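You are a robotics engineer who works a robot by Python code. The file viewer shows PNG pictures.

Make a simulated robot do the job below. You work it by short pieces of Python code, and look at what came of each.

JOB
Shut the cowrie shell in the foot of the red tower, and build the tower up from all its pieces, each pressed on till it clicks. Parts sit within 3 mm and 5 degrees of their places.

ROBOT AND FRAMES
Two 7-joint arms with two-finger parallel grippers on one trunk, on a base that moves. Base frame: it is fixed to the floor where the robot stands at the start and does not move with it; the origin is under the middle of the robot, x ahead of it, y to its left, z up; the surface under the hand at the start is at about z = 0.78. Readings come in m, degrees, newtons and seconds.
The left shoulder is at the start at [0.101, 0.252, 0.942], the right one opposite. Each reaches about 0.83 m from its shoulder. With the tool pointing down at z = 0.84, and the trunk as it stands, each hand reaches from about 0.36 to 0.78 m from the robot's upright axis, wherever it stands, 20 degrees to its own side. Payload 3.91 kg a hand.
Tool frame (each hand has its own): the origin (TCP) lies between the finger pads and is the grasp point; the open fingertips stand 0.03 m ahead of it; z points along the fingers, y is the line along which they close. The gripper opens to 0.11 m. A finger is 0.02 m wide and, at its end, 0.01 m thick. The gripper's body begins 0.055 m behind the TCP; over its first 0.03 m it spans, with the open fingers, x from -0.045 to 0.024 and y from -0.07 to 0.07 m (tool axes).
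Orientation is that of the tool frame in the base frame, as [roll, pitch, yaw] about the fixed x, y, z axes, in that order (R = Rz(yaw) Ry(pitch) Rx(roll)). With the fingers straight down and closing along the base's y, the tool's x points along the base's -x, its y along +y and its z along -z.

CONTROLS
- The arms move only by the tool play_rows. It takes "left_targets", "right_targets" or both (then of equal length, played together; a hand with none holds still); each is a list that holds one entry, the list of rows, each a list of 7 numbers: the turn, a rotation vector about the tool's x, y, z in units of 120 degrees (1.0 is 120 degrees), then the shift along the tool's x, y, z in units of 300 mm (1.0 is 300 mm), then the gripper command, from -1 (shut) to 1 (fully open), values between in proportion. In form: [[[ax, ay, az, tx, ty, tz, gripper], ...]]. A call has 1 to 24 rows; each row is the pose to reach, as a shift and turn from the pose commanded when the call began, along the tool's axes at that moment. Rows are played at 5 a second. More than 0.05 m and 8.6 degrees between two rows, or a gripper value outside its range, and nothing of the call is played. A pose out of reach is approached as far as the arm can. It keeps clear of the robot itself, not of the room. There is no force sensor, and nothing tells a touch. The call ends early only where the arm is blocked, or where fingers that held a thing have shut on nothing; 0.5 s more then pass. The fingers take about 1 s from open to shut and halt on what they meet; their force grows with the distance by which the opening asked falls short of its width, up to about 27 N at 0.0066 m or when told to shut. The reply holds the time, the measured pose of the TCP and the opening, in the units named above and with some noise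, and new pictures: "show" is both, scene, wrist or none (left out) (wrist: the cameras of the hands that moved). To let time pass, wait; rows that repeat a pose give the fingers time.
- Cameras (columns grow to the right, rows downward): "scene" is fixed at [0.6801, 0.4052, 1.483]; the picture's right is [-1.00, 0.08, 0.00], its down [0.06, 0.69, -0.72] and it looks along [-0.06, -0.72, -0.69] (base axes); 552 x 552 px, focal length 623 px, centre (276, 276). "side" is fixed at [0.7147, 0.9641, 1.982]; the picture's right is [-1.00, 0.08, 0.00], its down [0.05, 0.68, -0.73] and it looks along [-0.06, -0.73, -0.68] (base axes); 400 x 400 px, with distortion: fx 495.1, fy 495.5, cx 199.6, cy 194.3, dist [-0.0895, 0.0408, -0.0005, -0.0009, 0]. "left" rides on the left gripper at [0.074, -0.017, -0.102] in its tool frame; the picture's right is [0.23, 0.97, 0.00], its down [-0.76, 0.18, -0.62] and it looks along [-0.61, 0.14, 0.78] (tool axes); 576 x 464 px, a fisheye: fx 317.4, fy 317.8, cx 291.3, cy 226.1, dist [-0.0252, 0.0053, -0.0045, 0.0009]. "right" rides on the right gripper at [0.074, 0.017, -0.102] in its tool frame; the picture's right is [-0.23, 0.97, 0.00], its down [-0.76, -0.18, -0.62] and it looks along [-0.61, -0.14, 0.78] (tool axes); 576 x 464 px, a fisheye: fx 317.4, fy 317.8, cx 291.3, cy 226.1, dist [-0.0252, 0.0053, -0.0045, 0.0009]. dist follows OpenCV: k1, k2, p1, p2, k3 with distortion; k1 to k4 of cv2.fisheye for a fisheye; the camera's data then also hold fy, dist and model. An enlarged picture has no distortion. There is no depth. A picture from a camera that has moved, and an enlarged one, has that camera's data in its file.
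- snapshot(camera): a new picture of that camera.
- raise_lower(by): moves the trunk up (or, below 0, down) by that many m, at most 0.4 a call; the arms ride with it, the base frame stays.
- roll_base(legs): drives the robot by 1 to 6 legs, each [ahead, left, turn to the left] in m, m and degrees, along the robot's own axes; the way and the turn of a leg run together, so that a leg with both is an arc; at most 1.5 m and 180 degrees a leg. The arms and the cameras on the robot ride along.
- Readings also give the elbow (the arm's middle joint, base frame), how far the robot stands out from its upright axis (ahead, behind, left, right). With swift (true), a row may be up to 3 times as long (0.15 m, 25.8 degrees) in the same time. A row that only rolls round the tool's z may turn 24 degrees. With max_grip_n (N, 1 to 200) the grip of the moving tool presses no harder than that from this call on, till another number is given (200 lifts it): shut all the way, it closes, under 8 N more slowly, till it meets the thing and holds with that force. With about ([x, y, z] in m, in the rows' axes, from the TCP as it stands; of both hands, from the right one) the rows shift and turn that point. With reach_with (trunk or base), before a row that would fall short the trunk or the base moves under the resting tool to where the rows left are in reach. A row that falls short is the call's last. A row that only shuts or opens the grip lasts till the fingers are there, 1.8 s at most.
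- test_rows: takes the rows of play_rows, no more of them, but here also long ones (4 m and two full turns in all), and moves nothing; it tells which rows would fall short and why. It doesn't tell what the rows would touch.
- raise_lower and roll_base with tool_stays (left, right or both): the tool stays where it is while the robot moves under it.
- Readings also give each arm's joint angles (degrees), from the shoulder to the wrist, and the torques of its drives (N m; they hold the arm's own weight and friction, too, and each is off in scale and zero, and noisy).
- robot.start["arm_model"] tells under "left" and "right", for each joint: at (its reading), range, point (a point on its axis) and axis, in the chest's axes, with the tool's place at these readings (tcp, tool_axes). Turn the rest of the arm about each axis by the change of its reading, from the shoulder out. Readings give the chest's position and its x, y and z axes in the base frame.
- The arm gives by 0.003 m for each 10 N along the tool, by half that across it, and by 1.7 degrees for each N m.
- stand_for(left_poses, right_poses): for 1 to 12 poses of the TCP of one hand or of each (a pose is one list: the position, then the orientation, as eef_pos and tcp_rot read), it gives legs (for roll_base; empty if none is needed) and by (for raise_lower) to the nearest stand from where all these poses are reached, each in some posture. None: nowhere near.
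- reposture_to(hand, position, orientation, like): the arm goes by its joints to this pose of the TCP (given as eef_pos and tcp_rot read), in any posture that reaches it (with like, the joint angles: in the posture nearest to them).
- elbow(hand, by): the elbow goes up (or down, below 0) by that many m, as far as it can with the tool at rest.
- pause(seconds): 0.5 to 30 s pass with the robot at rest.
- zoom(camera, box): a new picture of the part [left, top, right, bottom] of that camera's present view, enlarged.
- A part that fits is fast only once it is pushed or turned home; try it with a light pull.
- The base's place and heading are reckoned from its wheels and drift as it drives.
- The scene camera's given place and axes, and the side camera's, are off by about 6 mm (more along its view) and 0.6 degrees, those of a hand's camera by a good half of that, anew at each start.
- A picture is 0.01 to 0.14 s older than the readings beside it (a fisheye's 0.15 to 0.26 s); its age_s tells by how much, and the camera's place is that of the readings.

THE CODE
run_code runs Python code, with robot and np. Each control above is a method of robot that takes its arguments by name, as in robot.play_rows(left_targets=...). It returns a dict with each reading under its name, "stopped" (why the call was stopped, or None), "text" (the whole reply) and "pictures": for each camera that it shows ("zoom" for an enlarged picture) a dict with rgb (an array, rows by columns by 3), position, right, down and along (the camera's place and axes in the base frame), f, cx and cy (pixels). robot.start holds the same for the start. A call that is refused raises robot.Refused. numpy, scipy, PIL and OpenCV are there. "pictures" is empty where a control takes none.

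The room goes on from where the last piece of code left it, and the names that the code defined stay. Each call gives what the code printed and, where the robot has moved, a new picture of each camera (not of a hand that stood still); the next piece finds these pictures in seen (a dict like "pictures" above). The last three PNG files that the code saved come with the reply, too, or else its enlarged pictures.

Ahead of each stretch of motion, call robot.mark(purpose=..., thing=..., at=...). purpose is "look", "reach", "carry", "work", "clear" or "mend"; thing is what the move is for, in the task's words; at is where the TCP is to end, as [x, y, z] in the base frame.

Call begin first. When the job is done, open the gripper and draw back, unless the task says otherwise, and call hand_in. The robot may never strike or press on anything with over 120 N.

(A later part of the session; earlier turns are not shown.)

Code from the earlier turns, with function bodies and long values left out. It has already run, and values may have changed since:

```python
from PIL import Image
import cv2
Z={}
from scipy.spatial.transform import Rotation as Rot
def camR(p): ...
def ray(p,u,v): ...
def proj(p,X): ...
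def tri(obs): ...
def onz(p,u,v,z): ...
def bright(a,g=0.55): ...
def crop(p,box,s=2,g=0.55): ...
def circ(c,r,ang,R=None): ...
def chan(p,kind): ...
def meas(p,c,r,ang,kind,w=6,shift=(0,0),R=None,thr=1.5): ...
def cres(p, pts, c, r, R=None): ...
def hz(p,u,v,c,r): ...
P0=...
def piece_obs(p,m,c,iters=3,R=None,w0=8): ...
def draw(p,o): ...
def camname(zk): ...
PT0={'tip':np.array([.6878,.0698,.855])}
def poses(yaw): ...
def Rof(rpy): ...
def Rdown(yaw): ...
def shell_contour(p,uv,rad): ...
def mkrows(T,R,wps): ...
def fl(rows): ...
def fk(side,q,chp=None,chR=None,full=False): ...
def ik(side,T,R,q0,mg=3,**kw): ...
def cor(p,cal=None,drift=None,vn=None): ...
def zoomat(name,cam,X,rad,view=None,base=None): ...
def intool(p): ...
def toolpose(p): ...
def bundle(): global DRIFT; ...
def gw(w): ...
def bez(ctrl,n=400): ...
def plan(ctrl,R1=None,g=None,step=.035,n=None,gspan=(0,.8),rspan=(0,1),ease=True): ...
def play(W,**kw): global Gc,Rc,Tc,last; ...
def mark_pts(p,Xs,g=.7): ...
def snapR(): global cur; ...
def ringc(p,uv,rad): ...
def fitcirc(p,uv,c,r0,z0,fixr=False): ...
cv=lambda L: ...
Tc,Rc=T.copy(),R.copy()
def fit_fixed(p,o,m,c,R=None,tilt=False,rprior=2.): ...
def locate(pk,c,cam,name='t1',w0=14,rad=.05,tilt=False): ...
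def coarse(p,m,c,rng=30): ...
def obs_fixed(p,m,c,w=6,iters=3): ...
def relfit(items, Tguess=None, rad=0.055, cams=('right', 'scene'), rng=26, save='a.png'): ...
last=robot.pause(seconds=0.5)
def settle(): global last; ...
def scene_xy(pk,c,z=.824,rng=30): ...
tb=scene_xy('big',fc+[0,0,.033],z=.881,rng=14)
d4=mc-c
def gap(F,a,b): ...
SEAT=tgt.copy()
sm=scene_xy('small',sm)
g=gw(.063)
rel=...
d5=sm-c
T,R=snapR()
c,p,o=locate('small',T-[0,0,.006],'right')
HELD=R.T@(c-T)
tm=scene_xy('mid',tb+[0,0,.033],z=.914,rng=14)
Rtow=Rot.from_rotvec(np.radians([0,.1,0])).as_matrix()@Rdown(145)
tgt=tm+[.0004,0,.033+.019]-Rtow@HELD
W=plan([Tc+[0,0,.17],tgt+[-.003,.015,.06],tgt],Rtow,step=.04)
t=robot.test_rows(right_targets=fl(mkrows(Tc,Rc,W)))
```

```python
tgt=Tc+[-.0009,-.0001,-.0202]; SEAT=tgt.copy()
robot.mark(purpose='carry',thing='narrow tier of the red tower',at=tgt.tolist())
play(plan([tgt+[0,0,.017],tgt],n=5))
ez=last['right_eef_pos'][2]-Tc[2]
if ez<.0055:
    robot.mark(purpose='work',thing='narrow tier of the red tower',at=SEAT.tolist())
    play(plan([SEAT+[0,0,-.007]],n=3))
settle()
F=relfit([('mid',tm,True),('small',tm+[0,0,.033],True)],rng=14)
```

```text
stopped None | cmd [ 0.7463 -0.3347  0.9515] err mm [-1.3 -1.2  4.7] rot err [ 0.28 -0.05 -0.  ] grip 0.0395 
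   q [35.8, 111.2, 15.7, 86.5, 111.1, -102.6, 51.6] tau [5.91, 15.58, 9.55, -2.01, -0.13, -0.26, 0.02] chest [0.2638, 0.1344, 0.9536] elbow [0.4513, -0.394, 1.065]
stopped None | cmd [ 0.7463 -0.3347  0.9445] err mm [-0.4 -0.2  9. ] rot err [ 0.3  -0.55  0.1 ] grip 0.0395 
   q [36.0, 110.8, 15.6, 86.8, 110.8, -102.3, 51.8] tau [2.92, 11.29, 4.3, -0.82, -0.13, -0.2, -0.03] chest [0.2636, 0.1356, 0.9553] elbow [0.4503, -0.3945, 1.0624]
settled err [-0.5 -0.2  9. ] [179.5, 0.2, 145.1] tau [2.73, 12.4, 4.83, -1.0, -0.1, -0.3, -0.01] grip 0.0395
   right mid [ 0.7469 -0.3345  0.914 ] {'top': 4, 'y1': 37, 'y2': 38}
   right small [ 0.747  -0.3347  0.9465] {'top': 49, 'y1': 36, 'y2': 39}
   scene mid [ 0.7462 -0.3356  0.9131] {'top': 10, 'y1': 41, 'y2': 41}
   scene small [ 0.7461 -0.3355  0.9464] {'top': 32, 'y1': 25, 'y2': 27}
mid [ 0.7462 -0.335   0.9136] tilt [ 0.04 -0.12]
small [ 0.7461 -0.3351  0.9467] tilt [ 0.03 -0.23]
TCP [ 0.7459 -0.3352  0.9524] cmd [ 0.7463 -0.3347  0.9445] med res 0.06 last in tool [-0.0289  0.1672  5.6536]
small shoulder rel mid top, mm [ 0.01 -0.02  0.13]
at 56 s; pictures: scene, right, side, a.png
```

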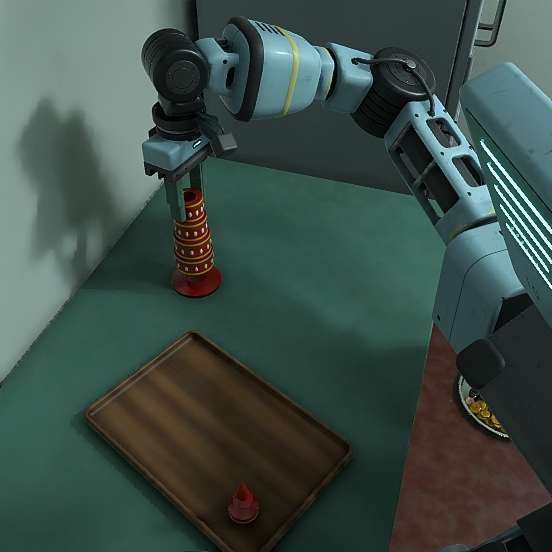

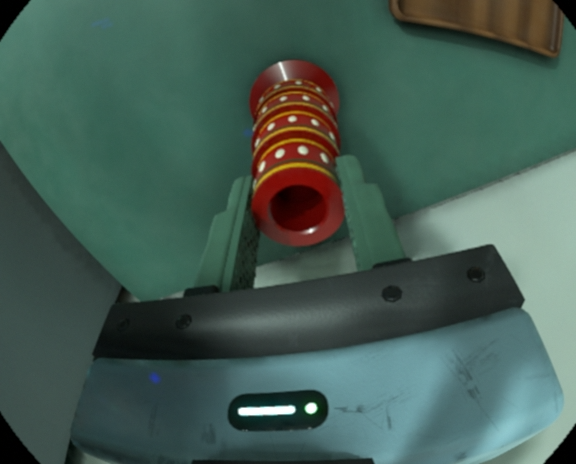

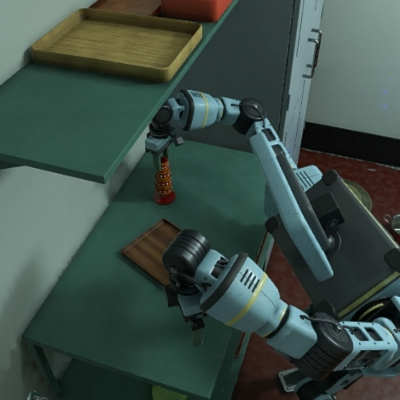

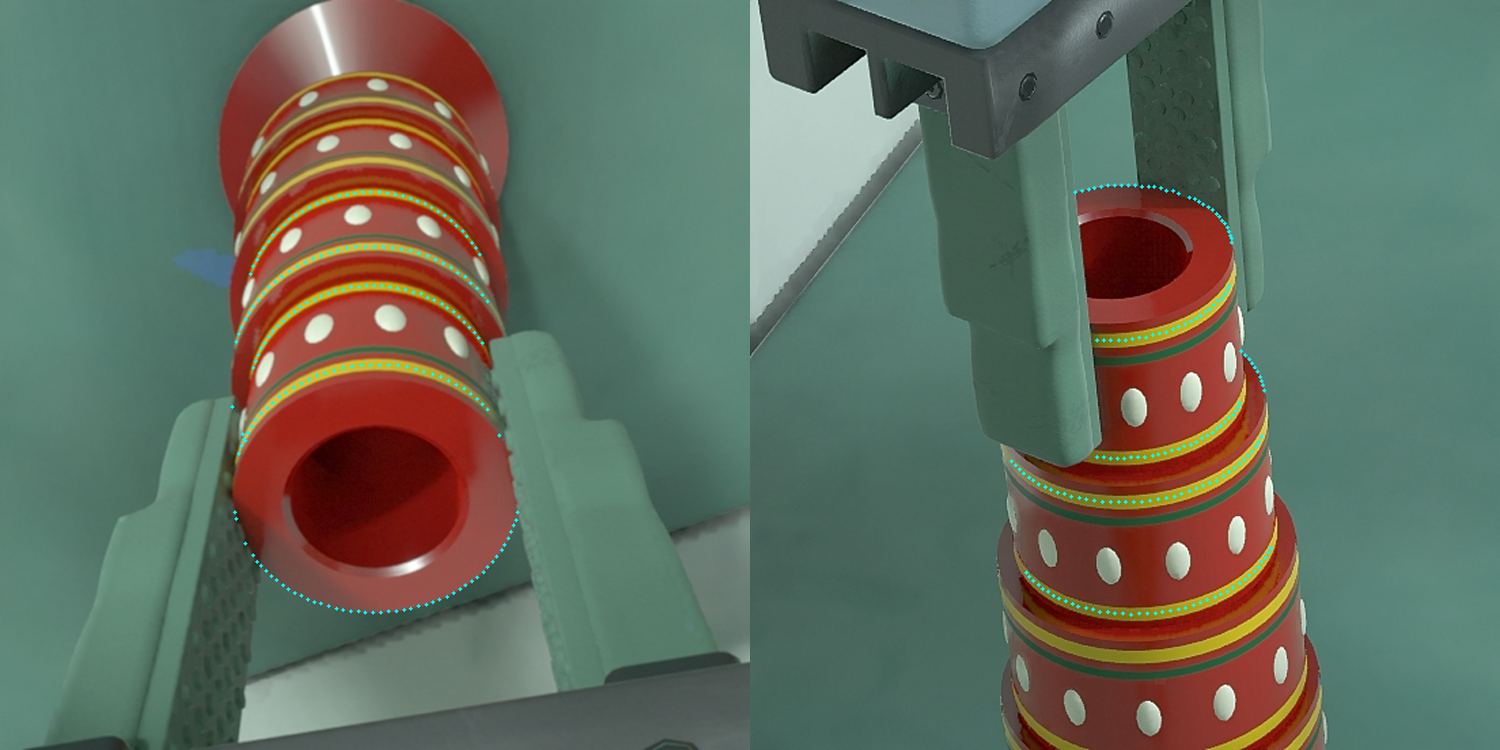

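```python
tgt=SEAT+[0,0,.004]
robot.mark(purpose='work',thing='narrow tier of the red tower',at=tgt.tolist())
play(plan([tgt],n=3)); settle()
F=relfit([('big',tm+[0,0,-.030],True),('mid',tm+[0,0,.003],True),('small',tm+[0,0,.036],True)],rng=10,rad=.07)
def shifted(p,d): q=cor(p); q['position']=q['position']+d; return q
p4=shifted(Z['v4spire'],d4); p5=shifted(Z['v5spire'],d5); p1=cor(Z['v1spire'])
print('tip',tri([(p4,357/1.5,654/1.5),(p5,366/1.5,655/1.5),(p1,280.5,376.5),(cor(Z['spire']),269.7,162.8)]))
print('rim inner corner',tri([(p4,456/1.5,408/1.5),(p5,433/1.5,497/1.5),(p1,952-576,890-576)]))
for z in (.790,.793,.796):
    for nm,p,L in [('v4',p4,[(460/1.5,441/1.5),(215/1.5,738/1.5)]),('v5',p5,[(440/1.5,527/1.5),(215/1.5,852/1.5)]),('v1',p1,[(945-576,926-576),(640-576,1148-576)])]:
        a,b=[onz(p,*q,z)[:2] for q in L]; t=(b-a)/np.linalg.norm(b-a); v=PT0['tip'][:2]-a; print(z,nm,'outer edge dist',round(abs(t[0]*v[1]-t[1]*v[0])*1000,1),'dir',round(np.degrees(np.arctan2(t[1],t[0])),1))
for nm,p,L in [('v4',p4,[(440/1.5,365/1.5),(0,236/1.5)]),('v1',p1,[(960-576,868-576),(822-576,2)])]:
    a,b=[onz(p,*q,.792)[:2] for q in L]; t=(b-a)/np.linalg.norm(b-a); v=PT0['tip'][:2]-a; print(nm,'other edge dist',round(abs(t[0]*v[1]-t[1]*v[0])*1000,1),'dir',round(np.degrees(np.arctan2(t[1],t[0])),1))
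```

```text
stopped None | cmd [ 0.7463 -0.3347  0.9555] err mm [-0.9 -2.6  1.4] rot err [ 0.16 -0.21  0.1 ] grip 0.0395 
   q [35.6, 111.4, 15.8, 86.1, 111.2, -102.7, 51.3] tau [7.22, 17.59, 11.88, -2.19, -0.03, 0.05, 0.0] chest [0.2635, 0.1349, 0.9534] elbow [0.4516, -0.3953, 1.066]
settled err [-0.8 -2.5  1.5] [179.8, 0.0, 145.1] tau [6.93, 17.17, 11.68, -2.24, -0.07, 0.01, -0.01] grip 0.0395
   right big [ 0.7463 -0.337   0.8841] {'top': 13, 'y1': 31, 'y2': 32}
   right mid [ 0.7464 -0.337   0.9172] {'top': 1, 'y1': 35, 'y2': 37}
   right small [ 0.7466 -0.3371  0.9501] {'top': 50, 'y1': 36, 'y2': 38}
   scene big [ 0.7467 -0.3374  0.8825] {'top': 18, 'y1': 41, 'y2': 41}
   scene mid [ 0.7467 -0.3373  0.9158] {'top': 12, 'y1': 41, 'y2': 41}
   scene small [ 0.7467 -0.3363  0.9497] {'top': 32, 'y1': 25, 'y2': 27}
big [ 0.7466 -0.3368  0.883 ] tilt [-0.16  0.15]
mid [ 0.7467 -0.3368  0.9162] tilt [-0.07  0.14]
small [ 0.7468 -0.3368  0.9494] tilt [-0.11  0.1 ]
TCP [ 0.7467 -0.3369  0.955 ] cmd [ 0.7463 -0.3347  0.9555] med res 0.05 last in tool [-0.0167  0.1817  5.5989]
mid shoulder rel big top, mm [-0.   -0.06  0.15]
small shoulder rel mid top, mm [ 0.03 -0.    0.19]
tip (array([0.6883, 0.0648, 0.8562]), [np.float64(0.2), np.float64(0.2), np.float64(0.2), np.float64(0.1)])
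rim inner corner (array([0.6819, 0.119 , 0.8003]), [np.float64(0.3), np.float64(0.6), np.float64(0.4)])
0.79 v4 outer edge dist 49.8 dir -47.3
0.79 v5 outer edge dist 50.5 dir -46.1
0.79 v1 outer edge dist 47.7 dir -46.3
0.793 v4 outer edge dist 46.9 dir -47.3
0.793 v5 outer edge dist 48.1 dir -46.1
0.793 v1 outer edge dist 46.0 dir -46.3
0.796 v4 outer edge dist 43.9 dir -47.3
0.796 v5 outer edge dist 45.6 dir -46.1
0.796 v1 outer edge dist 44.3 dir -46.3
v4 other edge dist 51.1 dir -136.3
v1 other edge dist 50.2 dir -135.5
at 58 s; pictures: scene, side, a.png
```

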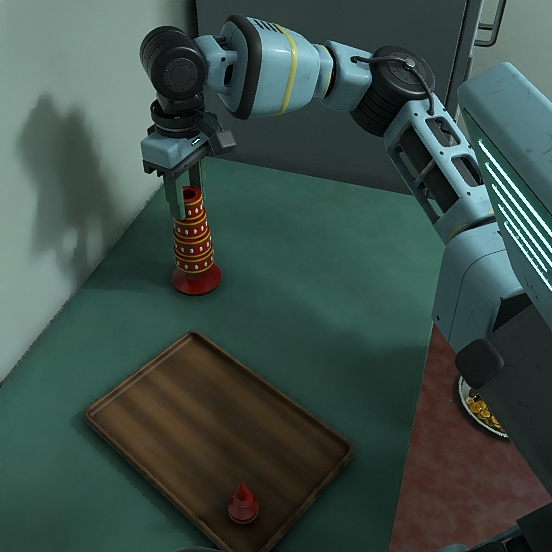

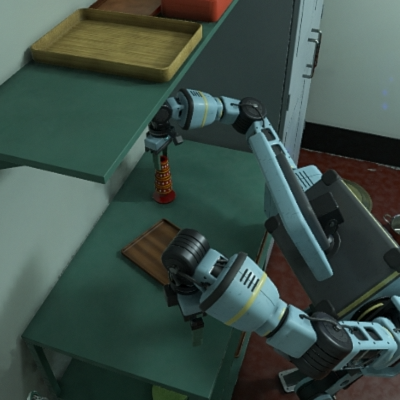

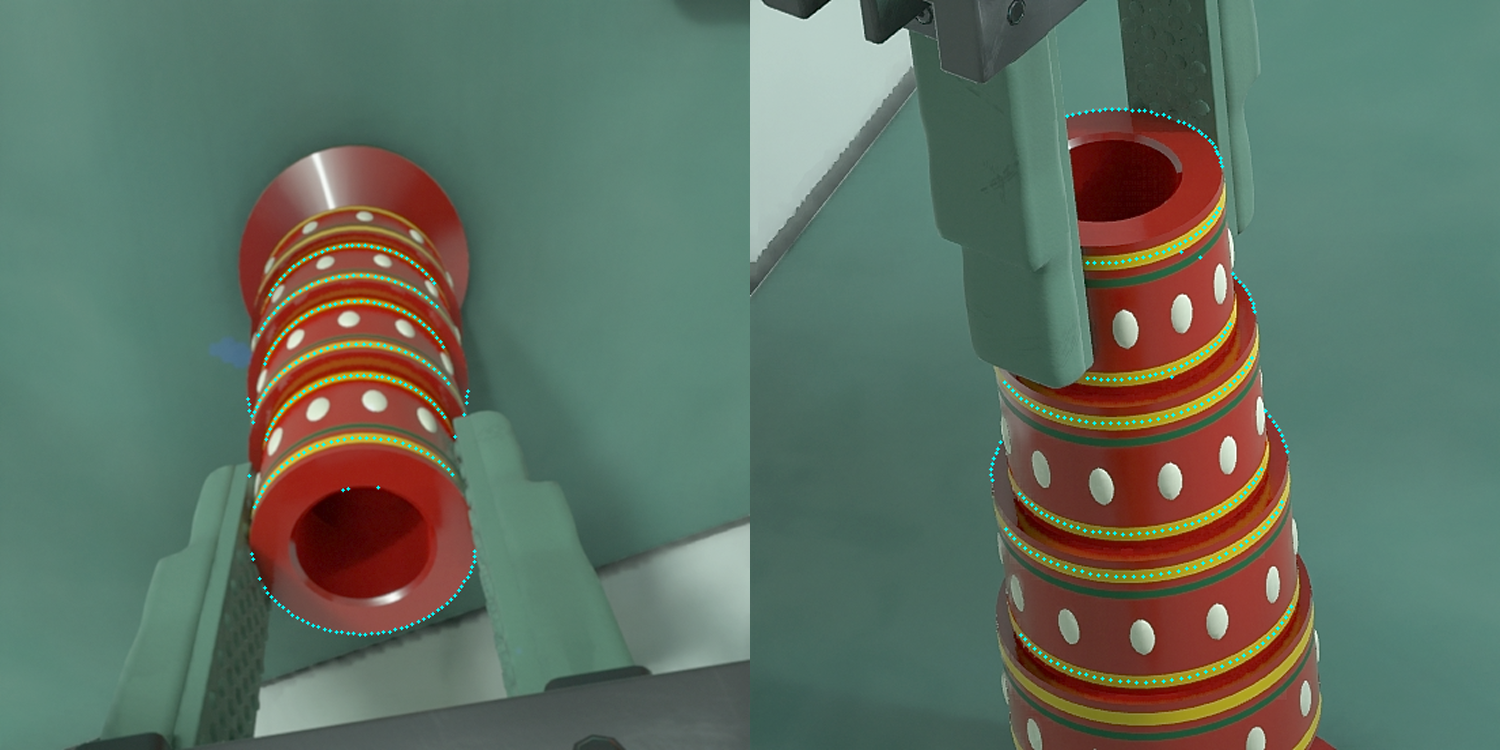

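```python
P0['spire']=dict(c=np.array([.6883,.0648,.8029]),r=.017,ry=.0172,d1=-.0069,h=.012)
sp=scene_xy('spire',P0['spire']['c'],z=.8029,rng=14)
tgt=SEAT+[0,.0015,0]
robot.mark(purpose='carry',thing='red tower',at=tgt.tolist())
play(plan([tgt],n=2))
robot.mark(purpose='clear',thing='narrow tier of the red tower',at=(tgt+[0,0,.038]).tolist())
g=gw(.056); W=[(Tc,Rc,g)]+[(p,R_,g) for p,R_,_ in plan([tgt+[0,0,.038]],n=3)]; play(W)
tgt=np.array([sp[0],sp[1],.860])
W=plan([Tc+[-.02,.2,.01],tgt+[0,0,.13],tgt+[0,0,.08],tgt],Rdown(188),step=.04,rspan=(0,.88))
t=robot.test_rows(right_targets=fl(mkrows(Tc,Rc,W+[(tgt-[0,0,.037],W[-1][1],g)]))); print(len(W),t['text']); print(np.array([w_[0] for w_ in W[-6:]]))
if 'every row' in t['text']:
    robot.mark(purpose='reach',thing='spire of the red tower',at=[float(sp[0]),float(sp[1]),.823]); play(W); settle()
    F=relfit([('spire',sp,False)],rng=18,rad=.05)
```

```text
spire [0.6883 0.0648 0.8029] {'top': 38, 'y1': 41}
stopped None | cmd [ 0.7463 -0.3332  0.9515] err mm [-2.5 -0.6  3.4] rot err [ 0.16 -0.21  0.1 ] grip 0.0395 
   q [35.9, 111.0, 15.6, 86.8, 110.9, -102.5, 51.8] tau [5.88, 16.13, 10.59, -1.88, 0.05, 0.13, 0.01] chest [0.2633, 0.135, 0.9535] elbow [0.4504, -0.3951, 1.0642]
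stopped None | cmd [ 0.7463 -0.3332  0.9895] err mm [-1.2 -0.9  2.9] rot err [ 0.16 -0.21  0.1 ] grip 0.0558 
   q [34.4, 115.4, 18.2, 82.1, 114.3, -105.1, 49.8] tau [7.25, 16.47, 10.58, -2.53, -0.09, 0.03, -0.02] chest [0.2634, 0.1349, 0.9534] elbow [0.4543, -0.381, 1.0914]
17 every row is in reach
[[0.6957 0.0235 0.9578]
 [0.6916 0.047  0.9385]
 [0.6893 0.0597 0.9148]
 [0.6885 0.0639 0.8922]
 [0.6883 0.0648 0.8737]
 [0.6883 0.0648 0.86  ]]
stopped None | cmd [0.6883 0.0648 0.86  ] err mm [1.7 0.1 2.4] rot err [ 0.15 -0.38 -0.1 ] grip 0.0558 
   q [-11.6, 142.1, 61.6, 113.6, 117.1, -76.9, 71.2] tau [11.85, 2.38, 10.51, -3.43, -0.04, -0.06, -0.03] chest [0.2634, 0.1349, 0.9534] elbow [0.6036, -0.2258, 1.1052]
settled err [1.7 0.1 2.5] [179.9, 0.4, -172.0] tau [11.63, 2.55, 10.25, -3.1, -0.05, 0.0, -0.01] grip 0.0558
   right spire [0.6908 0.0657 0.8031] {'top': 32, 'y1': 41}
   scene spire [0.6883 0.0641 0.8013] {'top': 2, 'y1': 12}
spire [0.6883 0.0647 0.8025] tilt [ 0. -0.]
TCP [0.6885 0.0639 0.8606] cmd [0.6883 0.0648 0.86  ] med res 0.07 last in tool [ 0.6235  0.7434 58.1121]
at 65 s; pictures: scene, right, side, a.png
```

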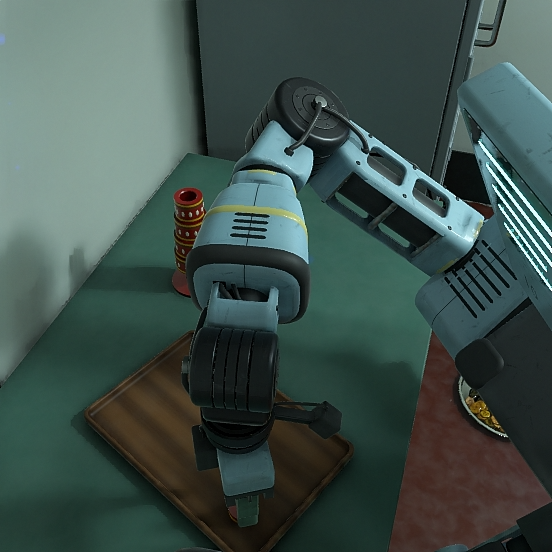

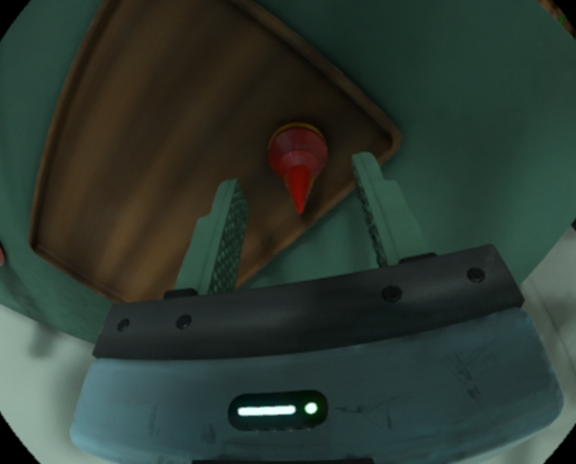

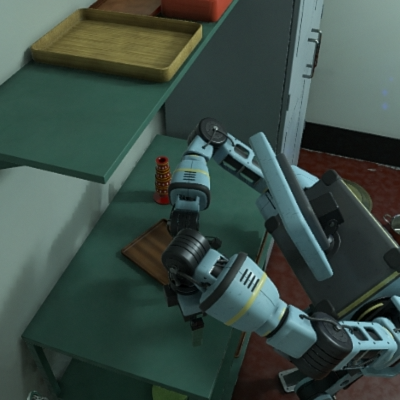

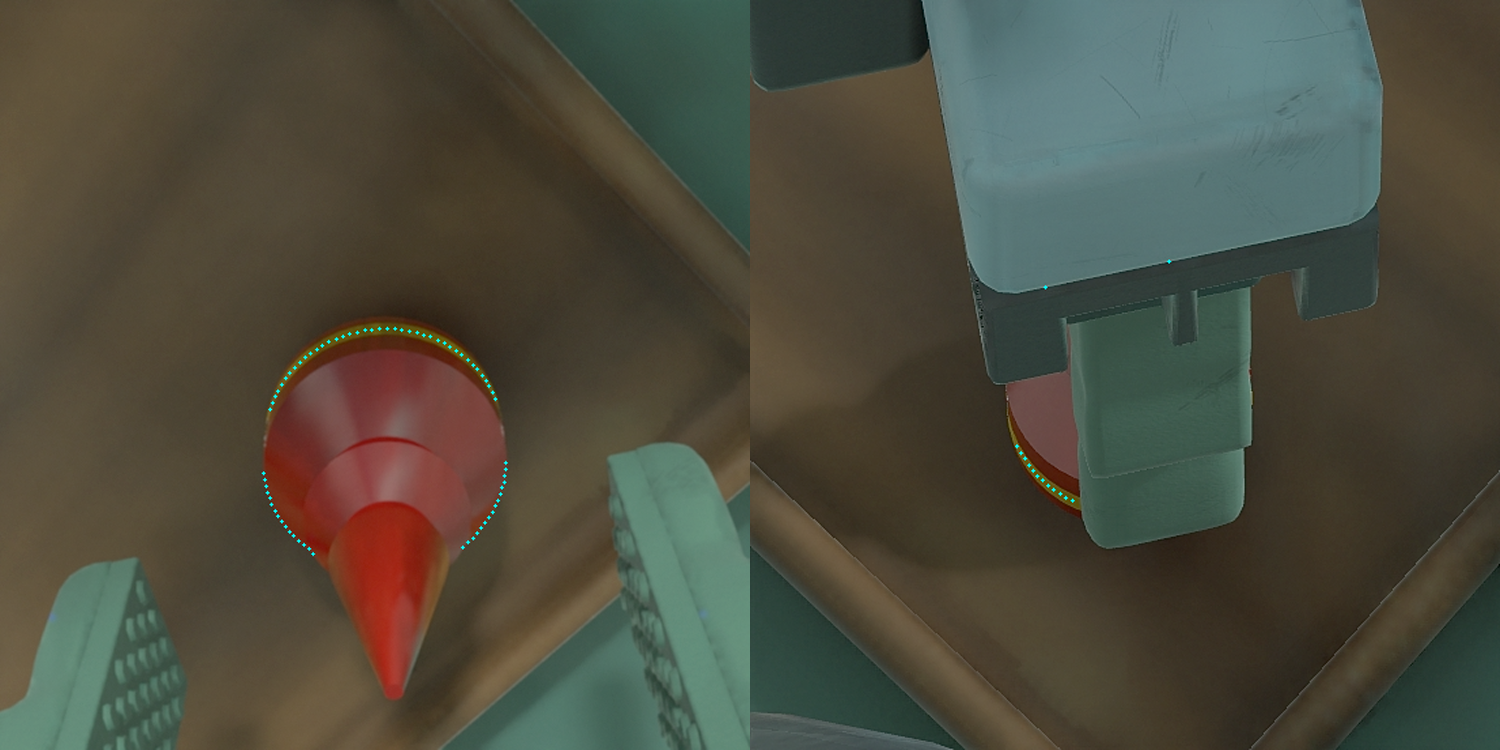

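```python
rel=F['spire'][0]-F['T']; tgt=Tc+rel+[0,0,.0209]
Rg=Rot.from_rotvec(np.radians([-.1,.3,0])).as_matrix()@Rc
robot.mark(purpose='reach',thing='spire of the red tower',at=tgt.tolist())
W=plan([tgt],Rg,g=gw(.045),n=5,gspan=(0,.3)); W.append(W[-1]); W.append((tgt,Rg,-1)); play(W)
T,R=snapR()
p=cor(zoomat('t1','right',T-[0,0,.005],.045,None,cur)); o,c=obs_fixed(p,P0['spire'],coarse(p,P0['spire'],T-[0,0,.0207],10)); HELD=R.T@(c-T); print('in tool',HELD*1000,'tip predicted',proj(p,c+[0,0,.0533]))
ts=scene_xy('small',tm+[0,0,.033],z=.947,rng=14)
im=bright(p['rgb'],.6).copy()
for q in list(o['top'])+list(o['y1'])+list(proj(p,c+[0,0,.0533])): cv2.circle(im,(int(q[0]),int(q[1])),1,(0,255,255),-1)
Image.fromarray(im).resize((900,900),Image.BICUBIC).save('a.png')
```

```text
stopped None | cmd [0.6881 0.0657 0.8228] err mm [-0.6 -0.8  2.5] rot err [ 0.21 -0.39 -0.1 ] grip 0.0325 
   q [-17.7, 141.0, 62.9, 115.5, 111.6, -75.4, 74.0] tau [11.72, 2.55, 10.81, -2.77, 0.04, 0.04, -0.01] chest [0.2625, 0.1352, 0.9527] elbow [0.6199, -0.2287, 1.0833]
in tool [-1.6663 -0.0041 21.8101] tip predicted [[293.6457 460.1706]]
small [ 0.7458 -0.3353  0.947 ] {'top': 55, 'y1': 41, 'y2': 41}
at 67 s; pictures: scene, right, side, a.png
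```

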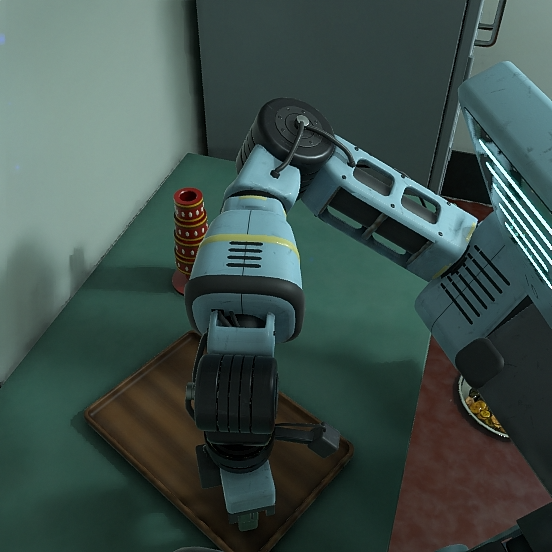

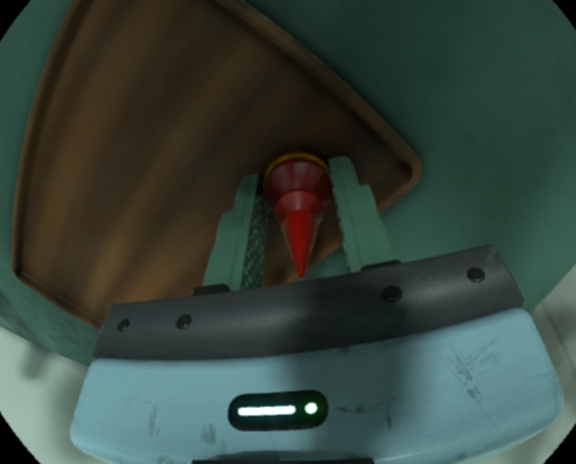

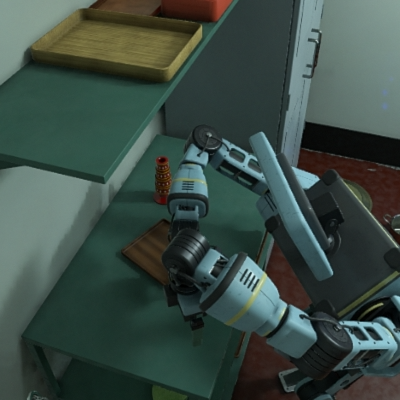

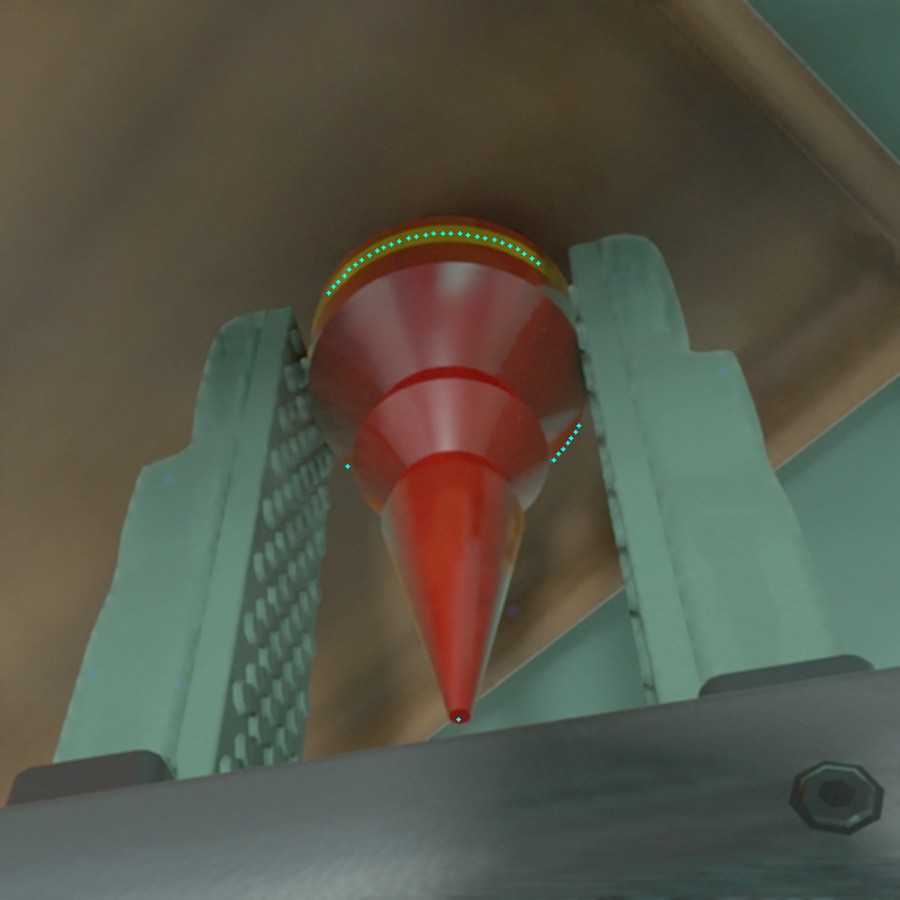

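```python
Rtow=Rot.from_rotvec(np.radians([-.1,.1,0])).as_matrix()@Rdown(145)
tgt=ts+[0,.0002,.012+.019]-Rtow@HELD
W=plan([Tc+[0,0,.2],tgt+[-.003,.02,.065],tgt],Rtow,step=.04,rspan=(.08,.92))
t=robot.test_rows(right_targets=fl(mkrows(Tc,Rc,W))); print(len(W),t['text']); print(np.array([w_[0] for w_ in W[-6:]]))
if 'every row' in t['text']:
    robot.mark(purpose='carry',thing='spire of the red tower',at=(tgt-[0,0,.02]).tolist()); play(W); settle()
    F=relfit([('small',ts,False),('spire',ts+[0,0,.032],True)],rng=16,rad=.06)
```

```text
18 every row is in reach
[[ 0.73   -0.2325  1.0278]
 [ 0.7343 -0.2625  1.0277]
 [ 0.738  -0.2887  1.0249]
 [ 0.7411 -0.3104  1.0193]
 [ 0.7433 -0.3263  1.0107]
 [ 0.7444 -0.3341  0.9998]]
stopped None | cmd [ 0.7444 -0.3341  0.9998] err mm [-0.9 -0.4  2.4] rot err [ 0.02 -0.04 -0.1 ] grip 0.0325 
   q [35.0, 118.1, 15.8, 81.0, 116.6, -104.4, 48.7] tau [7.03, 16.37, 10.38, -2.6, -0.09, -0.03, 0.0] chest [0.2641, 0.1334, 0.9547] elbow [0.4506, -0.3778, 1.1055]
settled err [-1.1  0.1  2.8] [-179.8, 0.1, 144.9] tau [6.35, 16.48, 10.59, -2.8, -0.05, -0.03, -0.02] grip 0.0325
   right small [ 0.7459 -0.3353  0.9467] {'top': 9, 'y1': 38, 'y2': 39}
   right spire [ 0.7457 -0.335   0.9796] {'top': 10, 'y1': 35}
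   scene small [ 0.7458 -0.336   0.9465] {'top': 29, 'y1': 41, 'y2': 41}
   scene spire [ 0.7451 -0.3281  0.9844] {'top': 17, 'y1': 23}
small [ 0.7458 -0.3358  0.9466] tilt [ 0. -0.]
spire [ 0.7456 -0.3355  0.9794] tilt [-0.68 -0.68]
TCP [ 0.7441 -0.3345  1.0012] cmd [ 0.7444 -0.3341  0.9998] med res 0.06 last in tool [-1.7307  0.0515 21.8737]
spire shoulder rel small top, mm [-0.06  0.15 20.76]
at 72 s; pictures: scene, right, side, a.png
```

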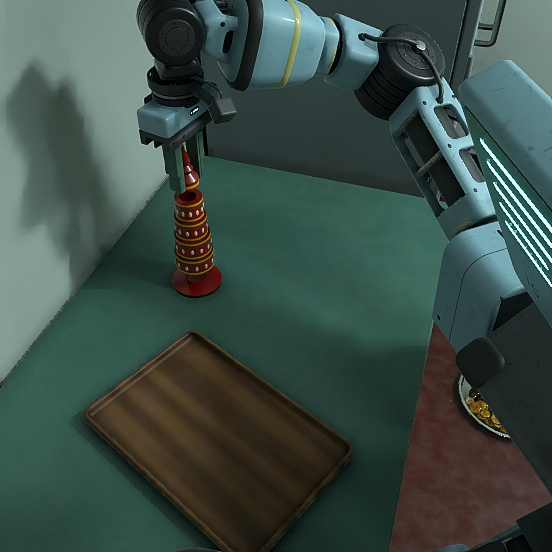

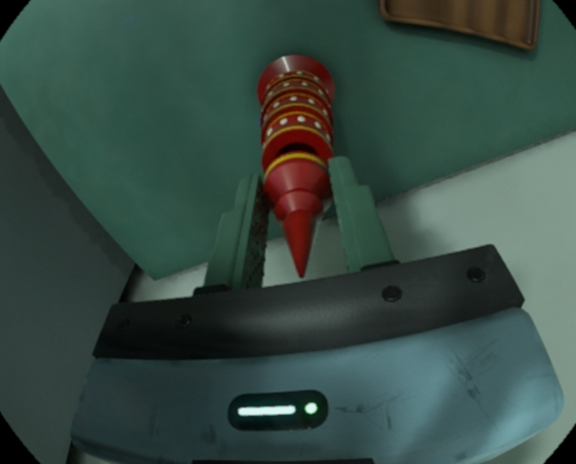

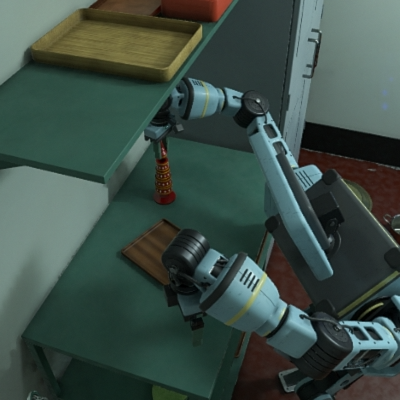

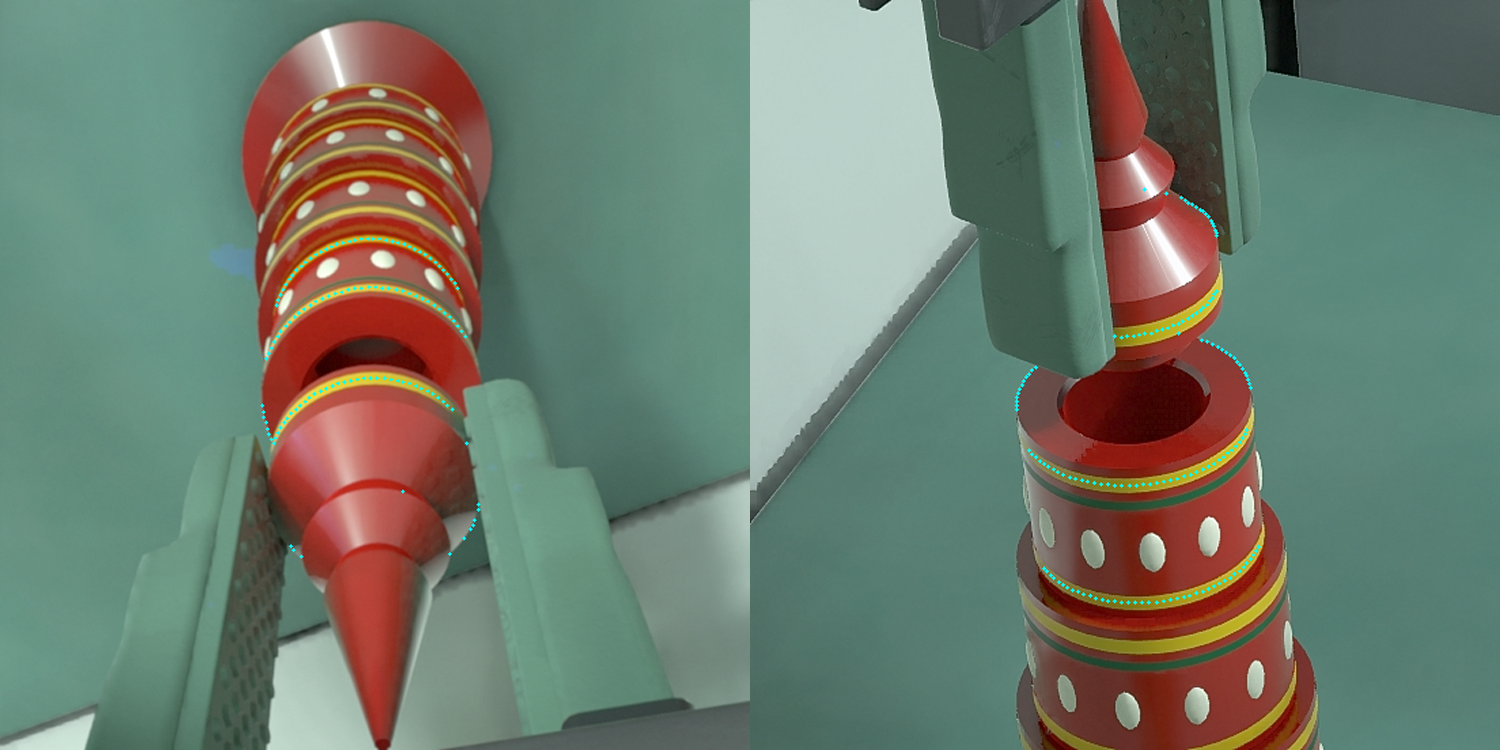

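```python
tgt=Tc+[-.0001,0,-.0208]; SEAT=tgt.copy()
robot.mark(purpose='carry',thing='spire of the red tower',at=tgt.tolist())
play(plan([tgt],n=5)); settle()
F=relfit([('small',ts,True),('spire',ts+[0,0,.013],True)],rng=10,rad=.06)
```

```text
stopped None | cmd [ 0.7443 -0.3341  0.979 ] err mm [-0.8 -0.4  4.1] rot err [-0.04 -0.12 -0.1 ] grip 0.0325 
   q [35.9, 115.9, 14.5, 83.7, 114.9, -102.8, 49.9] tau [6.26, 14.8, 9.36, -2.07, -0.06, 0.02, -0.03] chest [0.2639, 0.1336, 0.9547] elbow [0.4495, -0.383, 1.0935]
settled err [-0.8 -0.4  4.1] [-179.9, 0.1, 144.9] tau [5.77, 15.27, 9.37, -2.46, -0.02, -0.02, -0.02] grip 0.0325
   right small [ 0.746  -0.3353  0.9465] {'top': 4, 'y1': 38, 'y2': 40}
   right spire [ 0.7459 -0.3354  0.9602] {'top': 10, 'y1': 36}
   scene small [ 0.7458 -0.3357  0.9466] {'top': 11, 'y1': 40, 'y2': 41}
   scene spire [ 0.7455 -0.3315  0.9629] {'top': 16, 'y1': 23}
small [ 0.7458 -0.3356  0.9467] tilt [0.01 0.01]
spire [ 0.7458 -0.3359  0.9599] tilt [-0.64 -1.23]
TCP [ 0.7443 -0.3348  0.9819] cmd [ 0.7443 -0.3341  0.979 ] med res 0.06 last in tool [-1.749   0.0014 21.9487]
spire shoulder rel small top, mm [ 0.28 -0.42  1.19]
at 74 s; pictures: scene, right, side, a.png
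```

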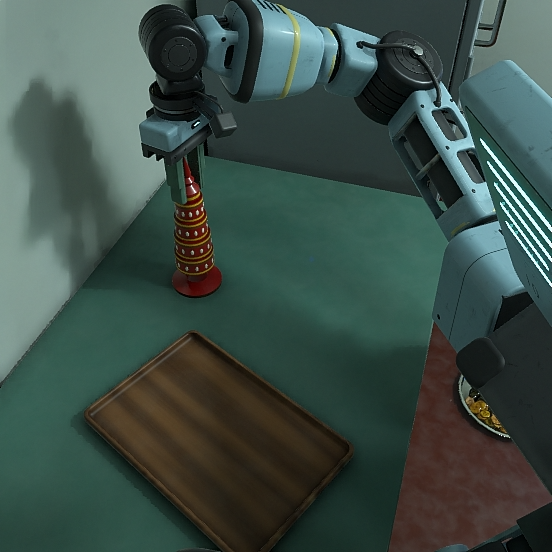

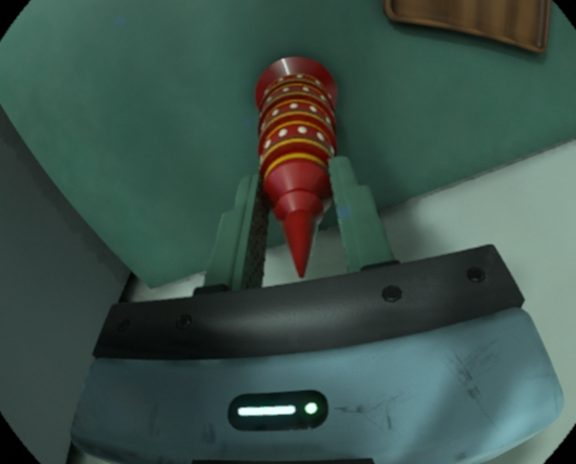

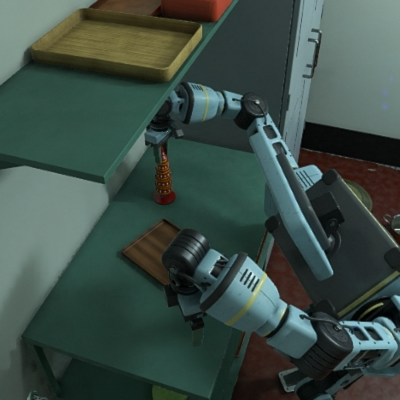

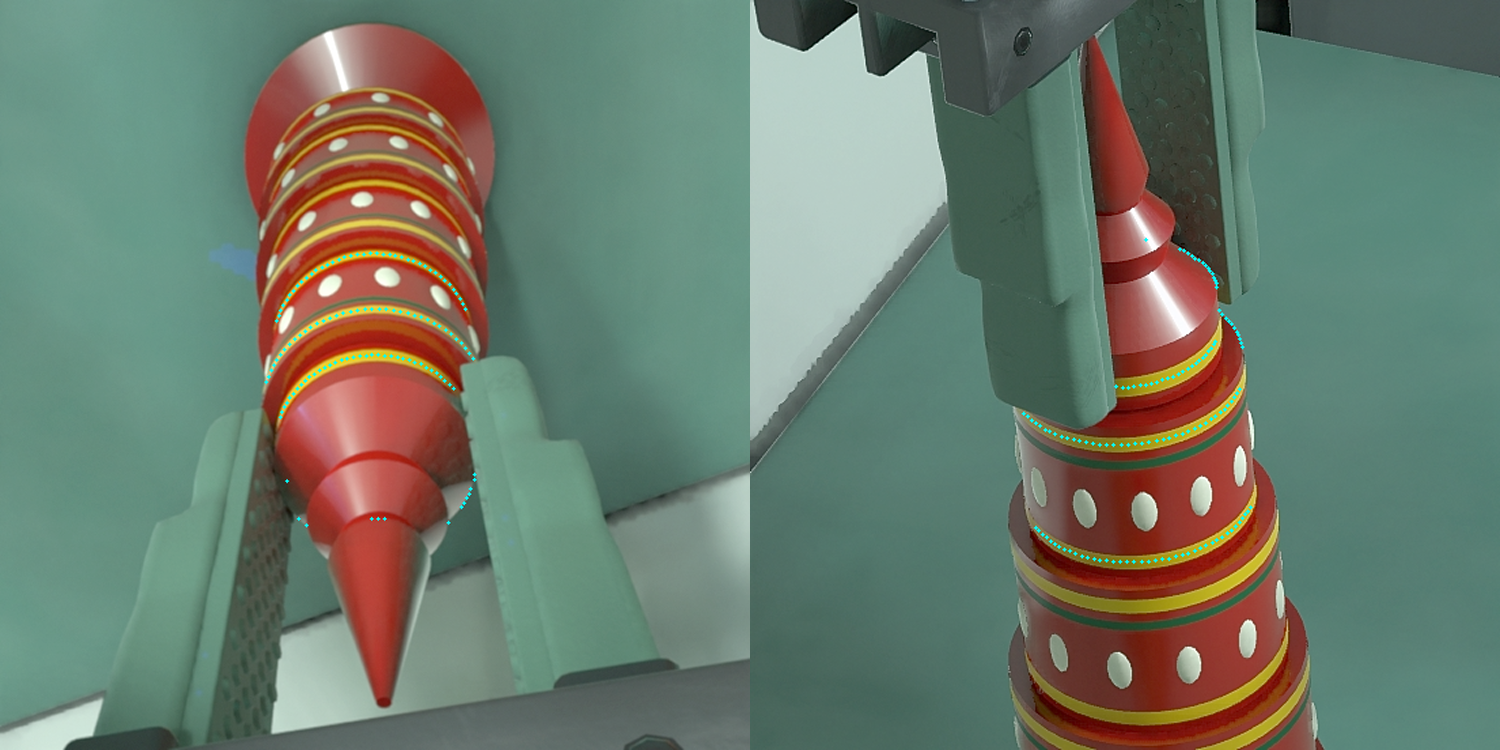

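```python
robot.mark(purpose='work',thing='spire of the red tower',at=SEAT.tolist())
play(plan([SEAT+[0,0,-.007]],n=3)); settle()
F=relfit([('small',ts,True),('spire',ts+[0,0,.012],True)],rng=10,rad=.06,save='b.png')
if gap(F,'small','spire')[2]<.0005:
    tgt=SEAT+[0,0,.0045]
    robot.mark(purpose='work',thing='spire of the red tower',at=tgt.tolist())
    play(plan([tgt],n=3)); settle()
    F=relfit([('mid',ts+[0,-.001,-.030],True),('small',ts+[0,-.001,.003],True),('spire',ts+[0,-.001,.015],True)],rng=10,rad=.07)
```

```text
stopped None | cmd [ 0.7443 -0.3341  0.972 ] err mm [-1.3  0.2 10.7] rot err [ 0.03 -0.54 -0.1 ] grip 0.0325 
   q [36.6, 115.3, 14.3, 84.2, 114.5, -102.6, 50.1] tau [3.24, 11.22, 4.6, -0.8, -0.05, -0.09, 0.0] chest [0.2627, 0.1347, 0.9546] elbow [0.4486, -0.3869, 1.0912]
settled err [-1.4  0.1 10.5] [179.8, 0.5, 144.9] tau [3.29, 11.97, 5.14, -1.07, -0.03, -0.15, -0.05] grip 0.0325
   right small [ 0.7458 -0.3353  0.9463] {'top': 4, 'y1': 37, 'y2': 40}
   right spire [ 0.7454 -0.3349  0.9597] {'top': 11, 'y1': 36}
   scene small [ 0.7454 -0.3366  0.9456] {'top': 11, 'y1': 38, 'y2': 41}
   scene spire [ 0.7451 -0.3345  0.9593] {'top': 15, 'y1': 23}
small [ 0.7453 -0.336   0.9461] tilt [-0.11 -0.06]
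spire [ 0.7452 -0.3359  0.9585] tilt [-0.51 -1.06]
TCP [ 0.7435 -0.3348  0.9804] cmd [ 0.7443 -0.3341  0.972 ] med res 0.07 last in tool [-1.8147  0.0212 21.9866]
spire shoulder rel small top, mm [ 0.15 -0.04  0.33]
stopped None | cmd [ 0.7443 -0.3341  0.9835] err mm [-1.3 -1.5  2.5] rot err [ 0.04 -0.18  0.1 ] grip 0.0325 
   q [35.9, 115.9, 14.6, 83.2, 115.0, -103.0, 49.5] tau [6.62, 17.04, 11.66, -3.17, -0.05, 0.08, -0.06] chest [0.2638, 0.1335, 0.9553] elbow [0.452, -0.3842, 1.0938]
settled err [-1.  -1.3  2.6] [180.0, 0.1, 145.1] tau [7.14, 17.21, 11.31, -2.75, -0.05, 0.02, 0.01] grip 0.0325
   right mid [ 0.7455 -0.3364  0.9179] {'top': 10, 'y1': 35, 'y2': 36}
   right small [ 0.7456 -0.3363  0.9511] {'top': 3, 'y1': 37, 'y2': 39}
   right spire [ 0.7458 -0.3363  0.9632] {'top': 8, 'y1': 36}
   scene mid [ 0.7462 -0.3373  0.916 ] {'top': 22, 'y1': 41, 'y2': 41}
   scene small [ 0.7464 -0.3378  0.9487] {'top': 11, 'y1': 38, 'y2': 41}
   scene spire [ 0.7463 -0.3359  0.9623] {'top': 16, 'y1': 23}
mid [ 0.7462 -0.3371  0.9162] tilt [-0.14  0.18]
small [ 0.7464 -0.337   0.9494] tilt [-0.2   0.19]
spire [ 0.7464 -0.3369  0.9616] tilt [-0.08 -0.06]
TCP [ 0.745  -0.3361  0.983 ] cmd [ 0.7443 -0.3341  0.9835] med res 0.06 last in tool [-1.5439  0.0967 21.3873]
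small shoulder rel mid top, mm [ 0.02 -0.01  0.18]
spire shoulder rel small top, mm [0.05 0.03 0.19]
at 76 s; pictures: scene, side, b.png, a.png
```

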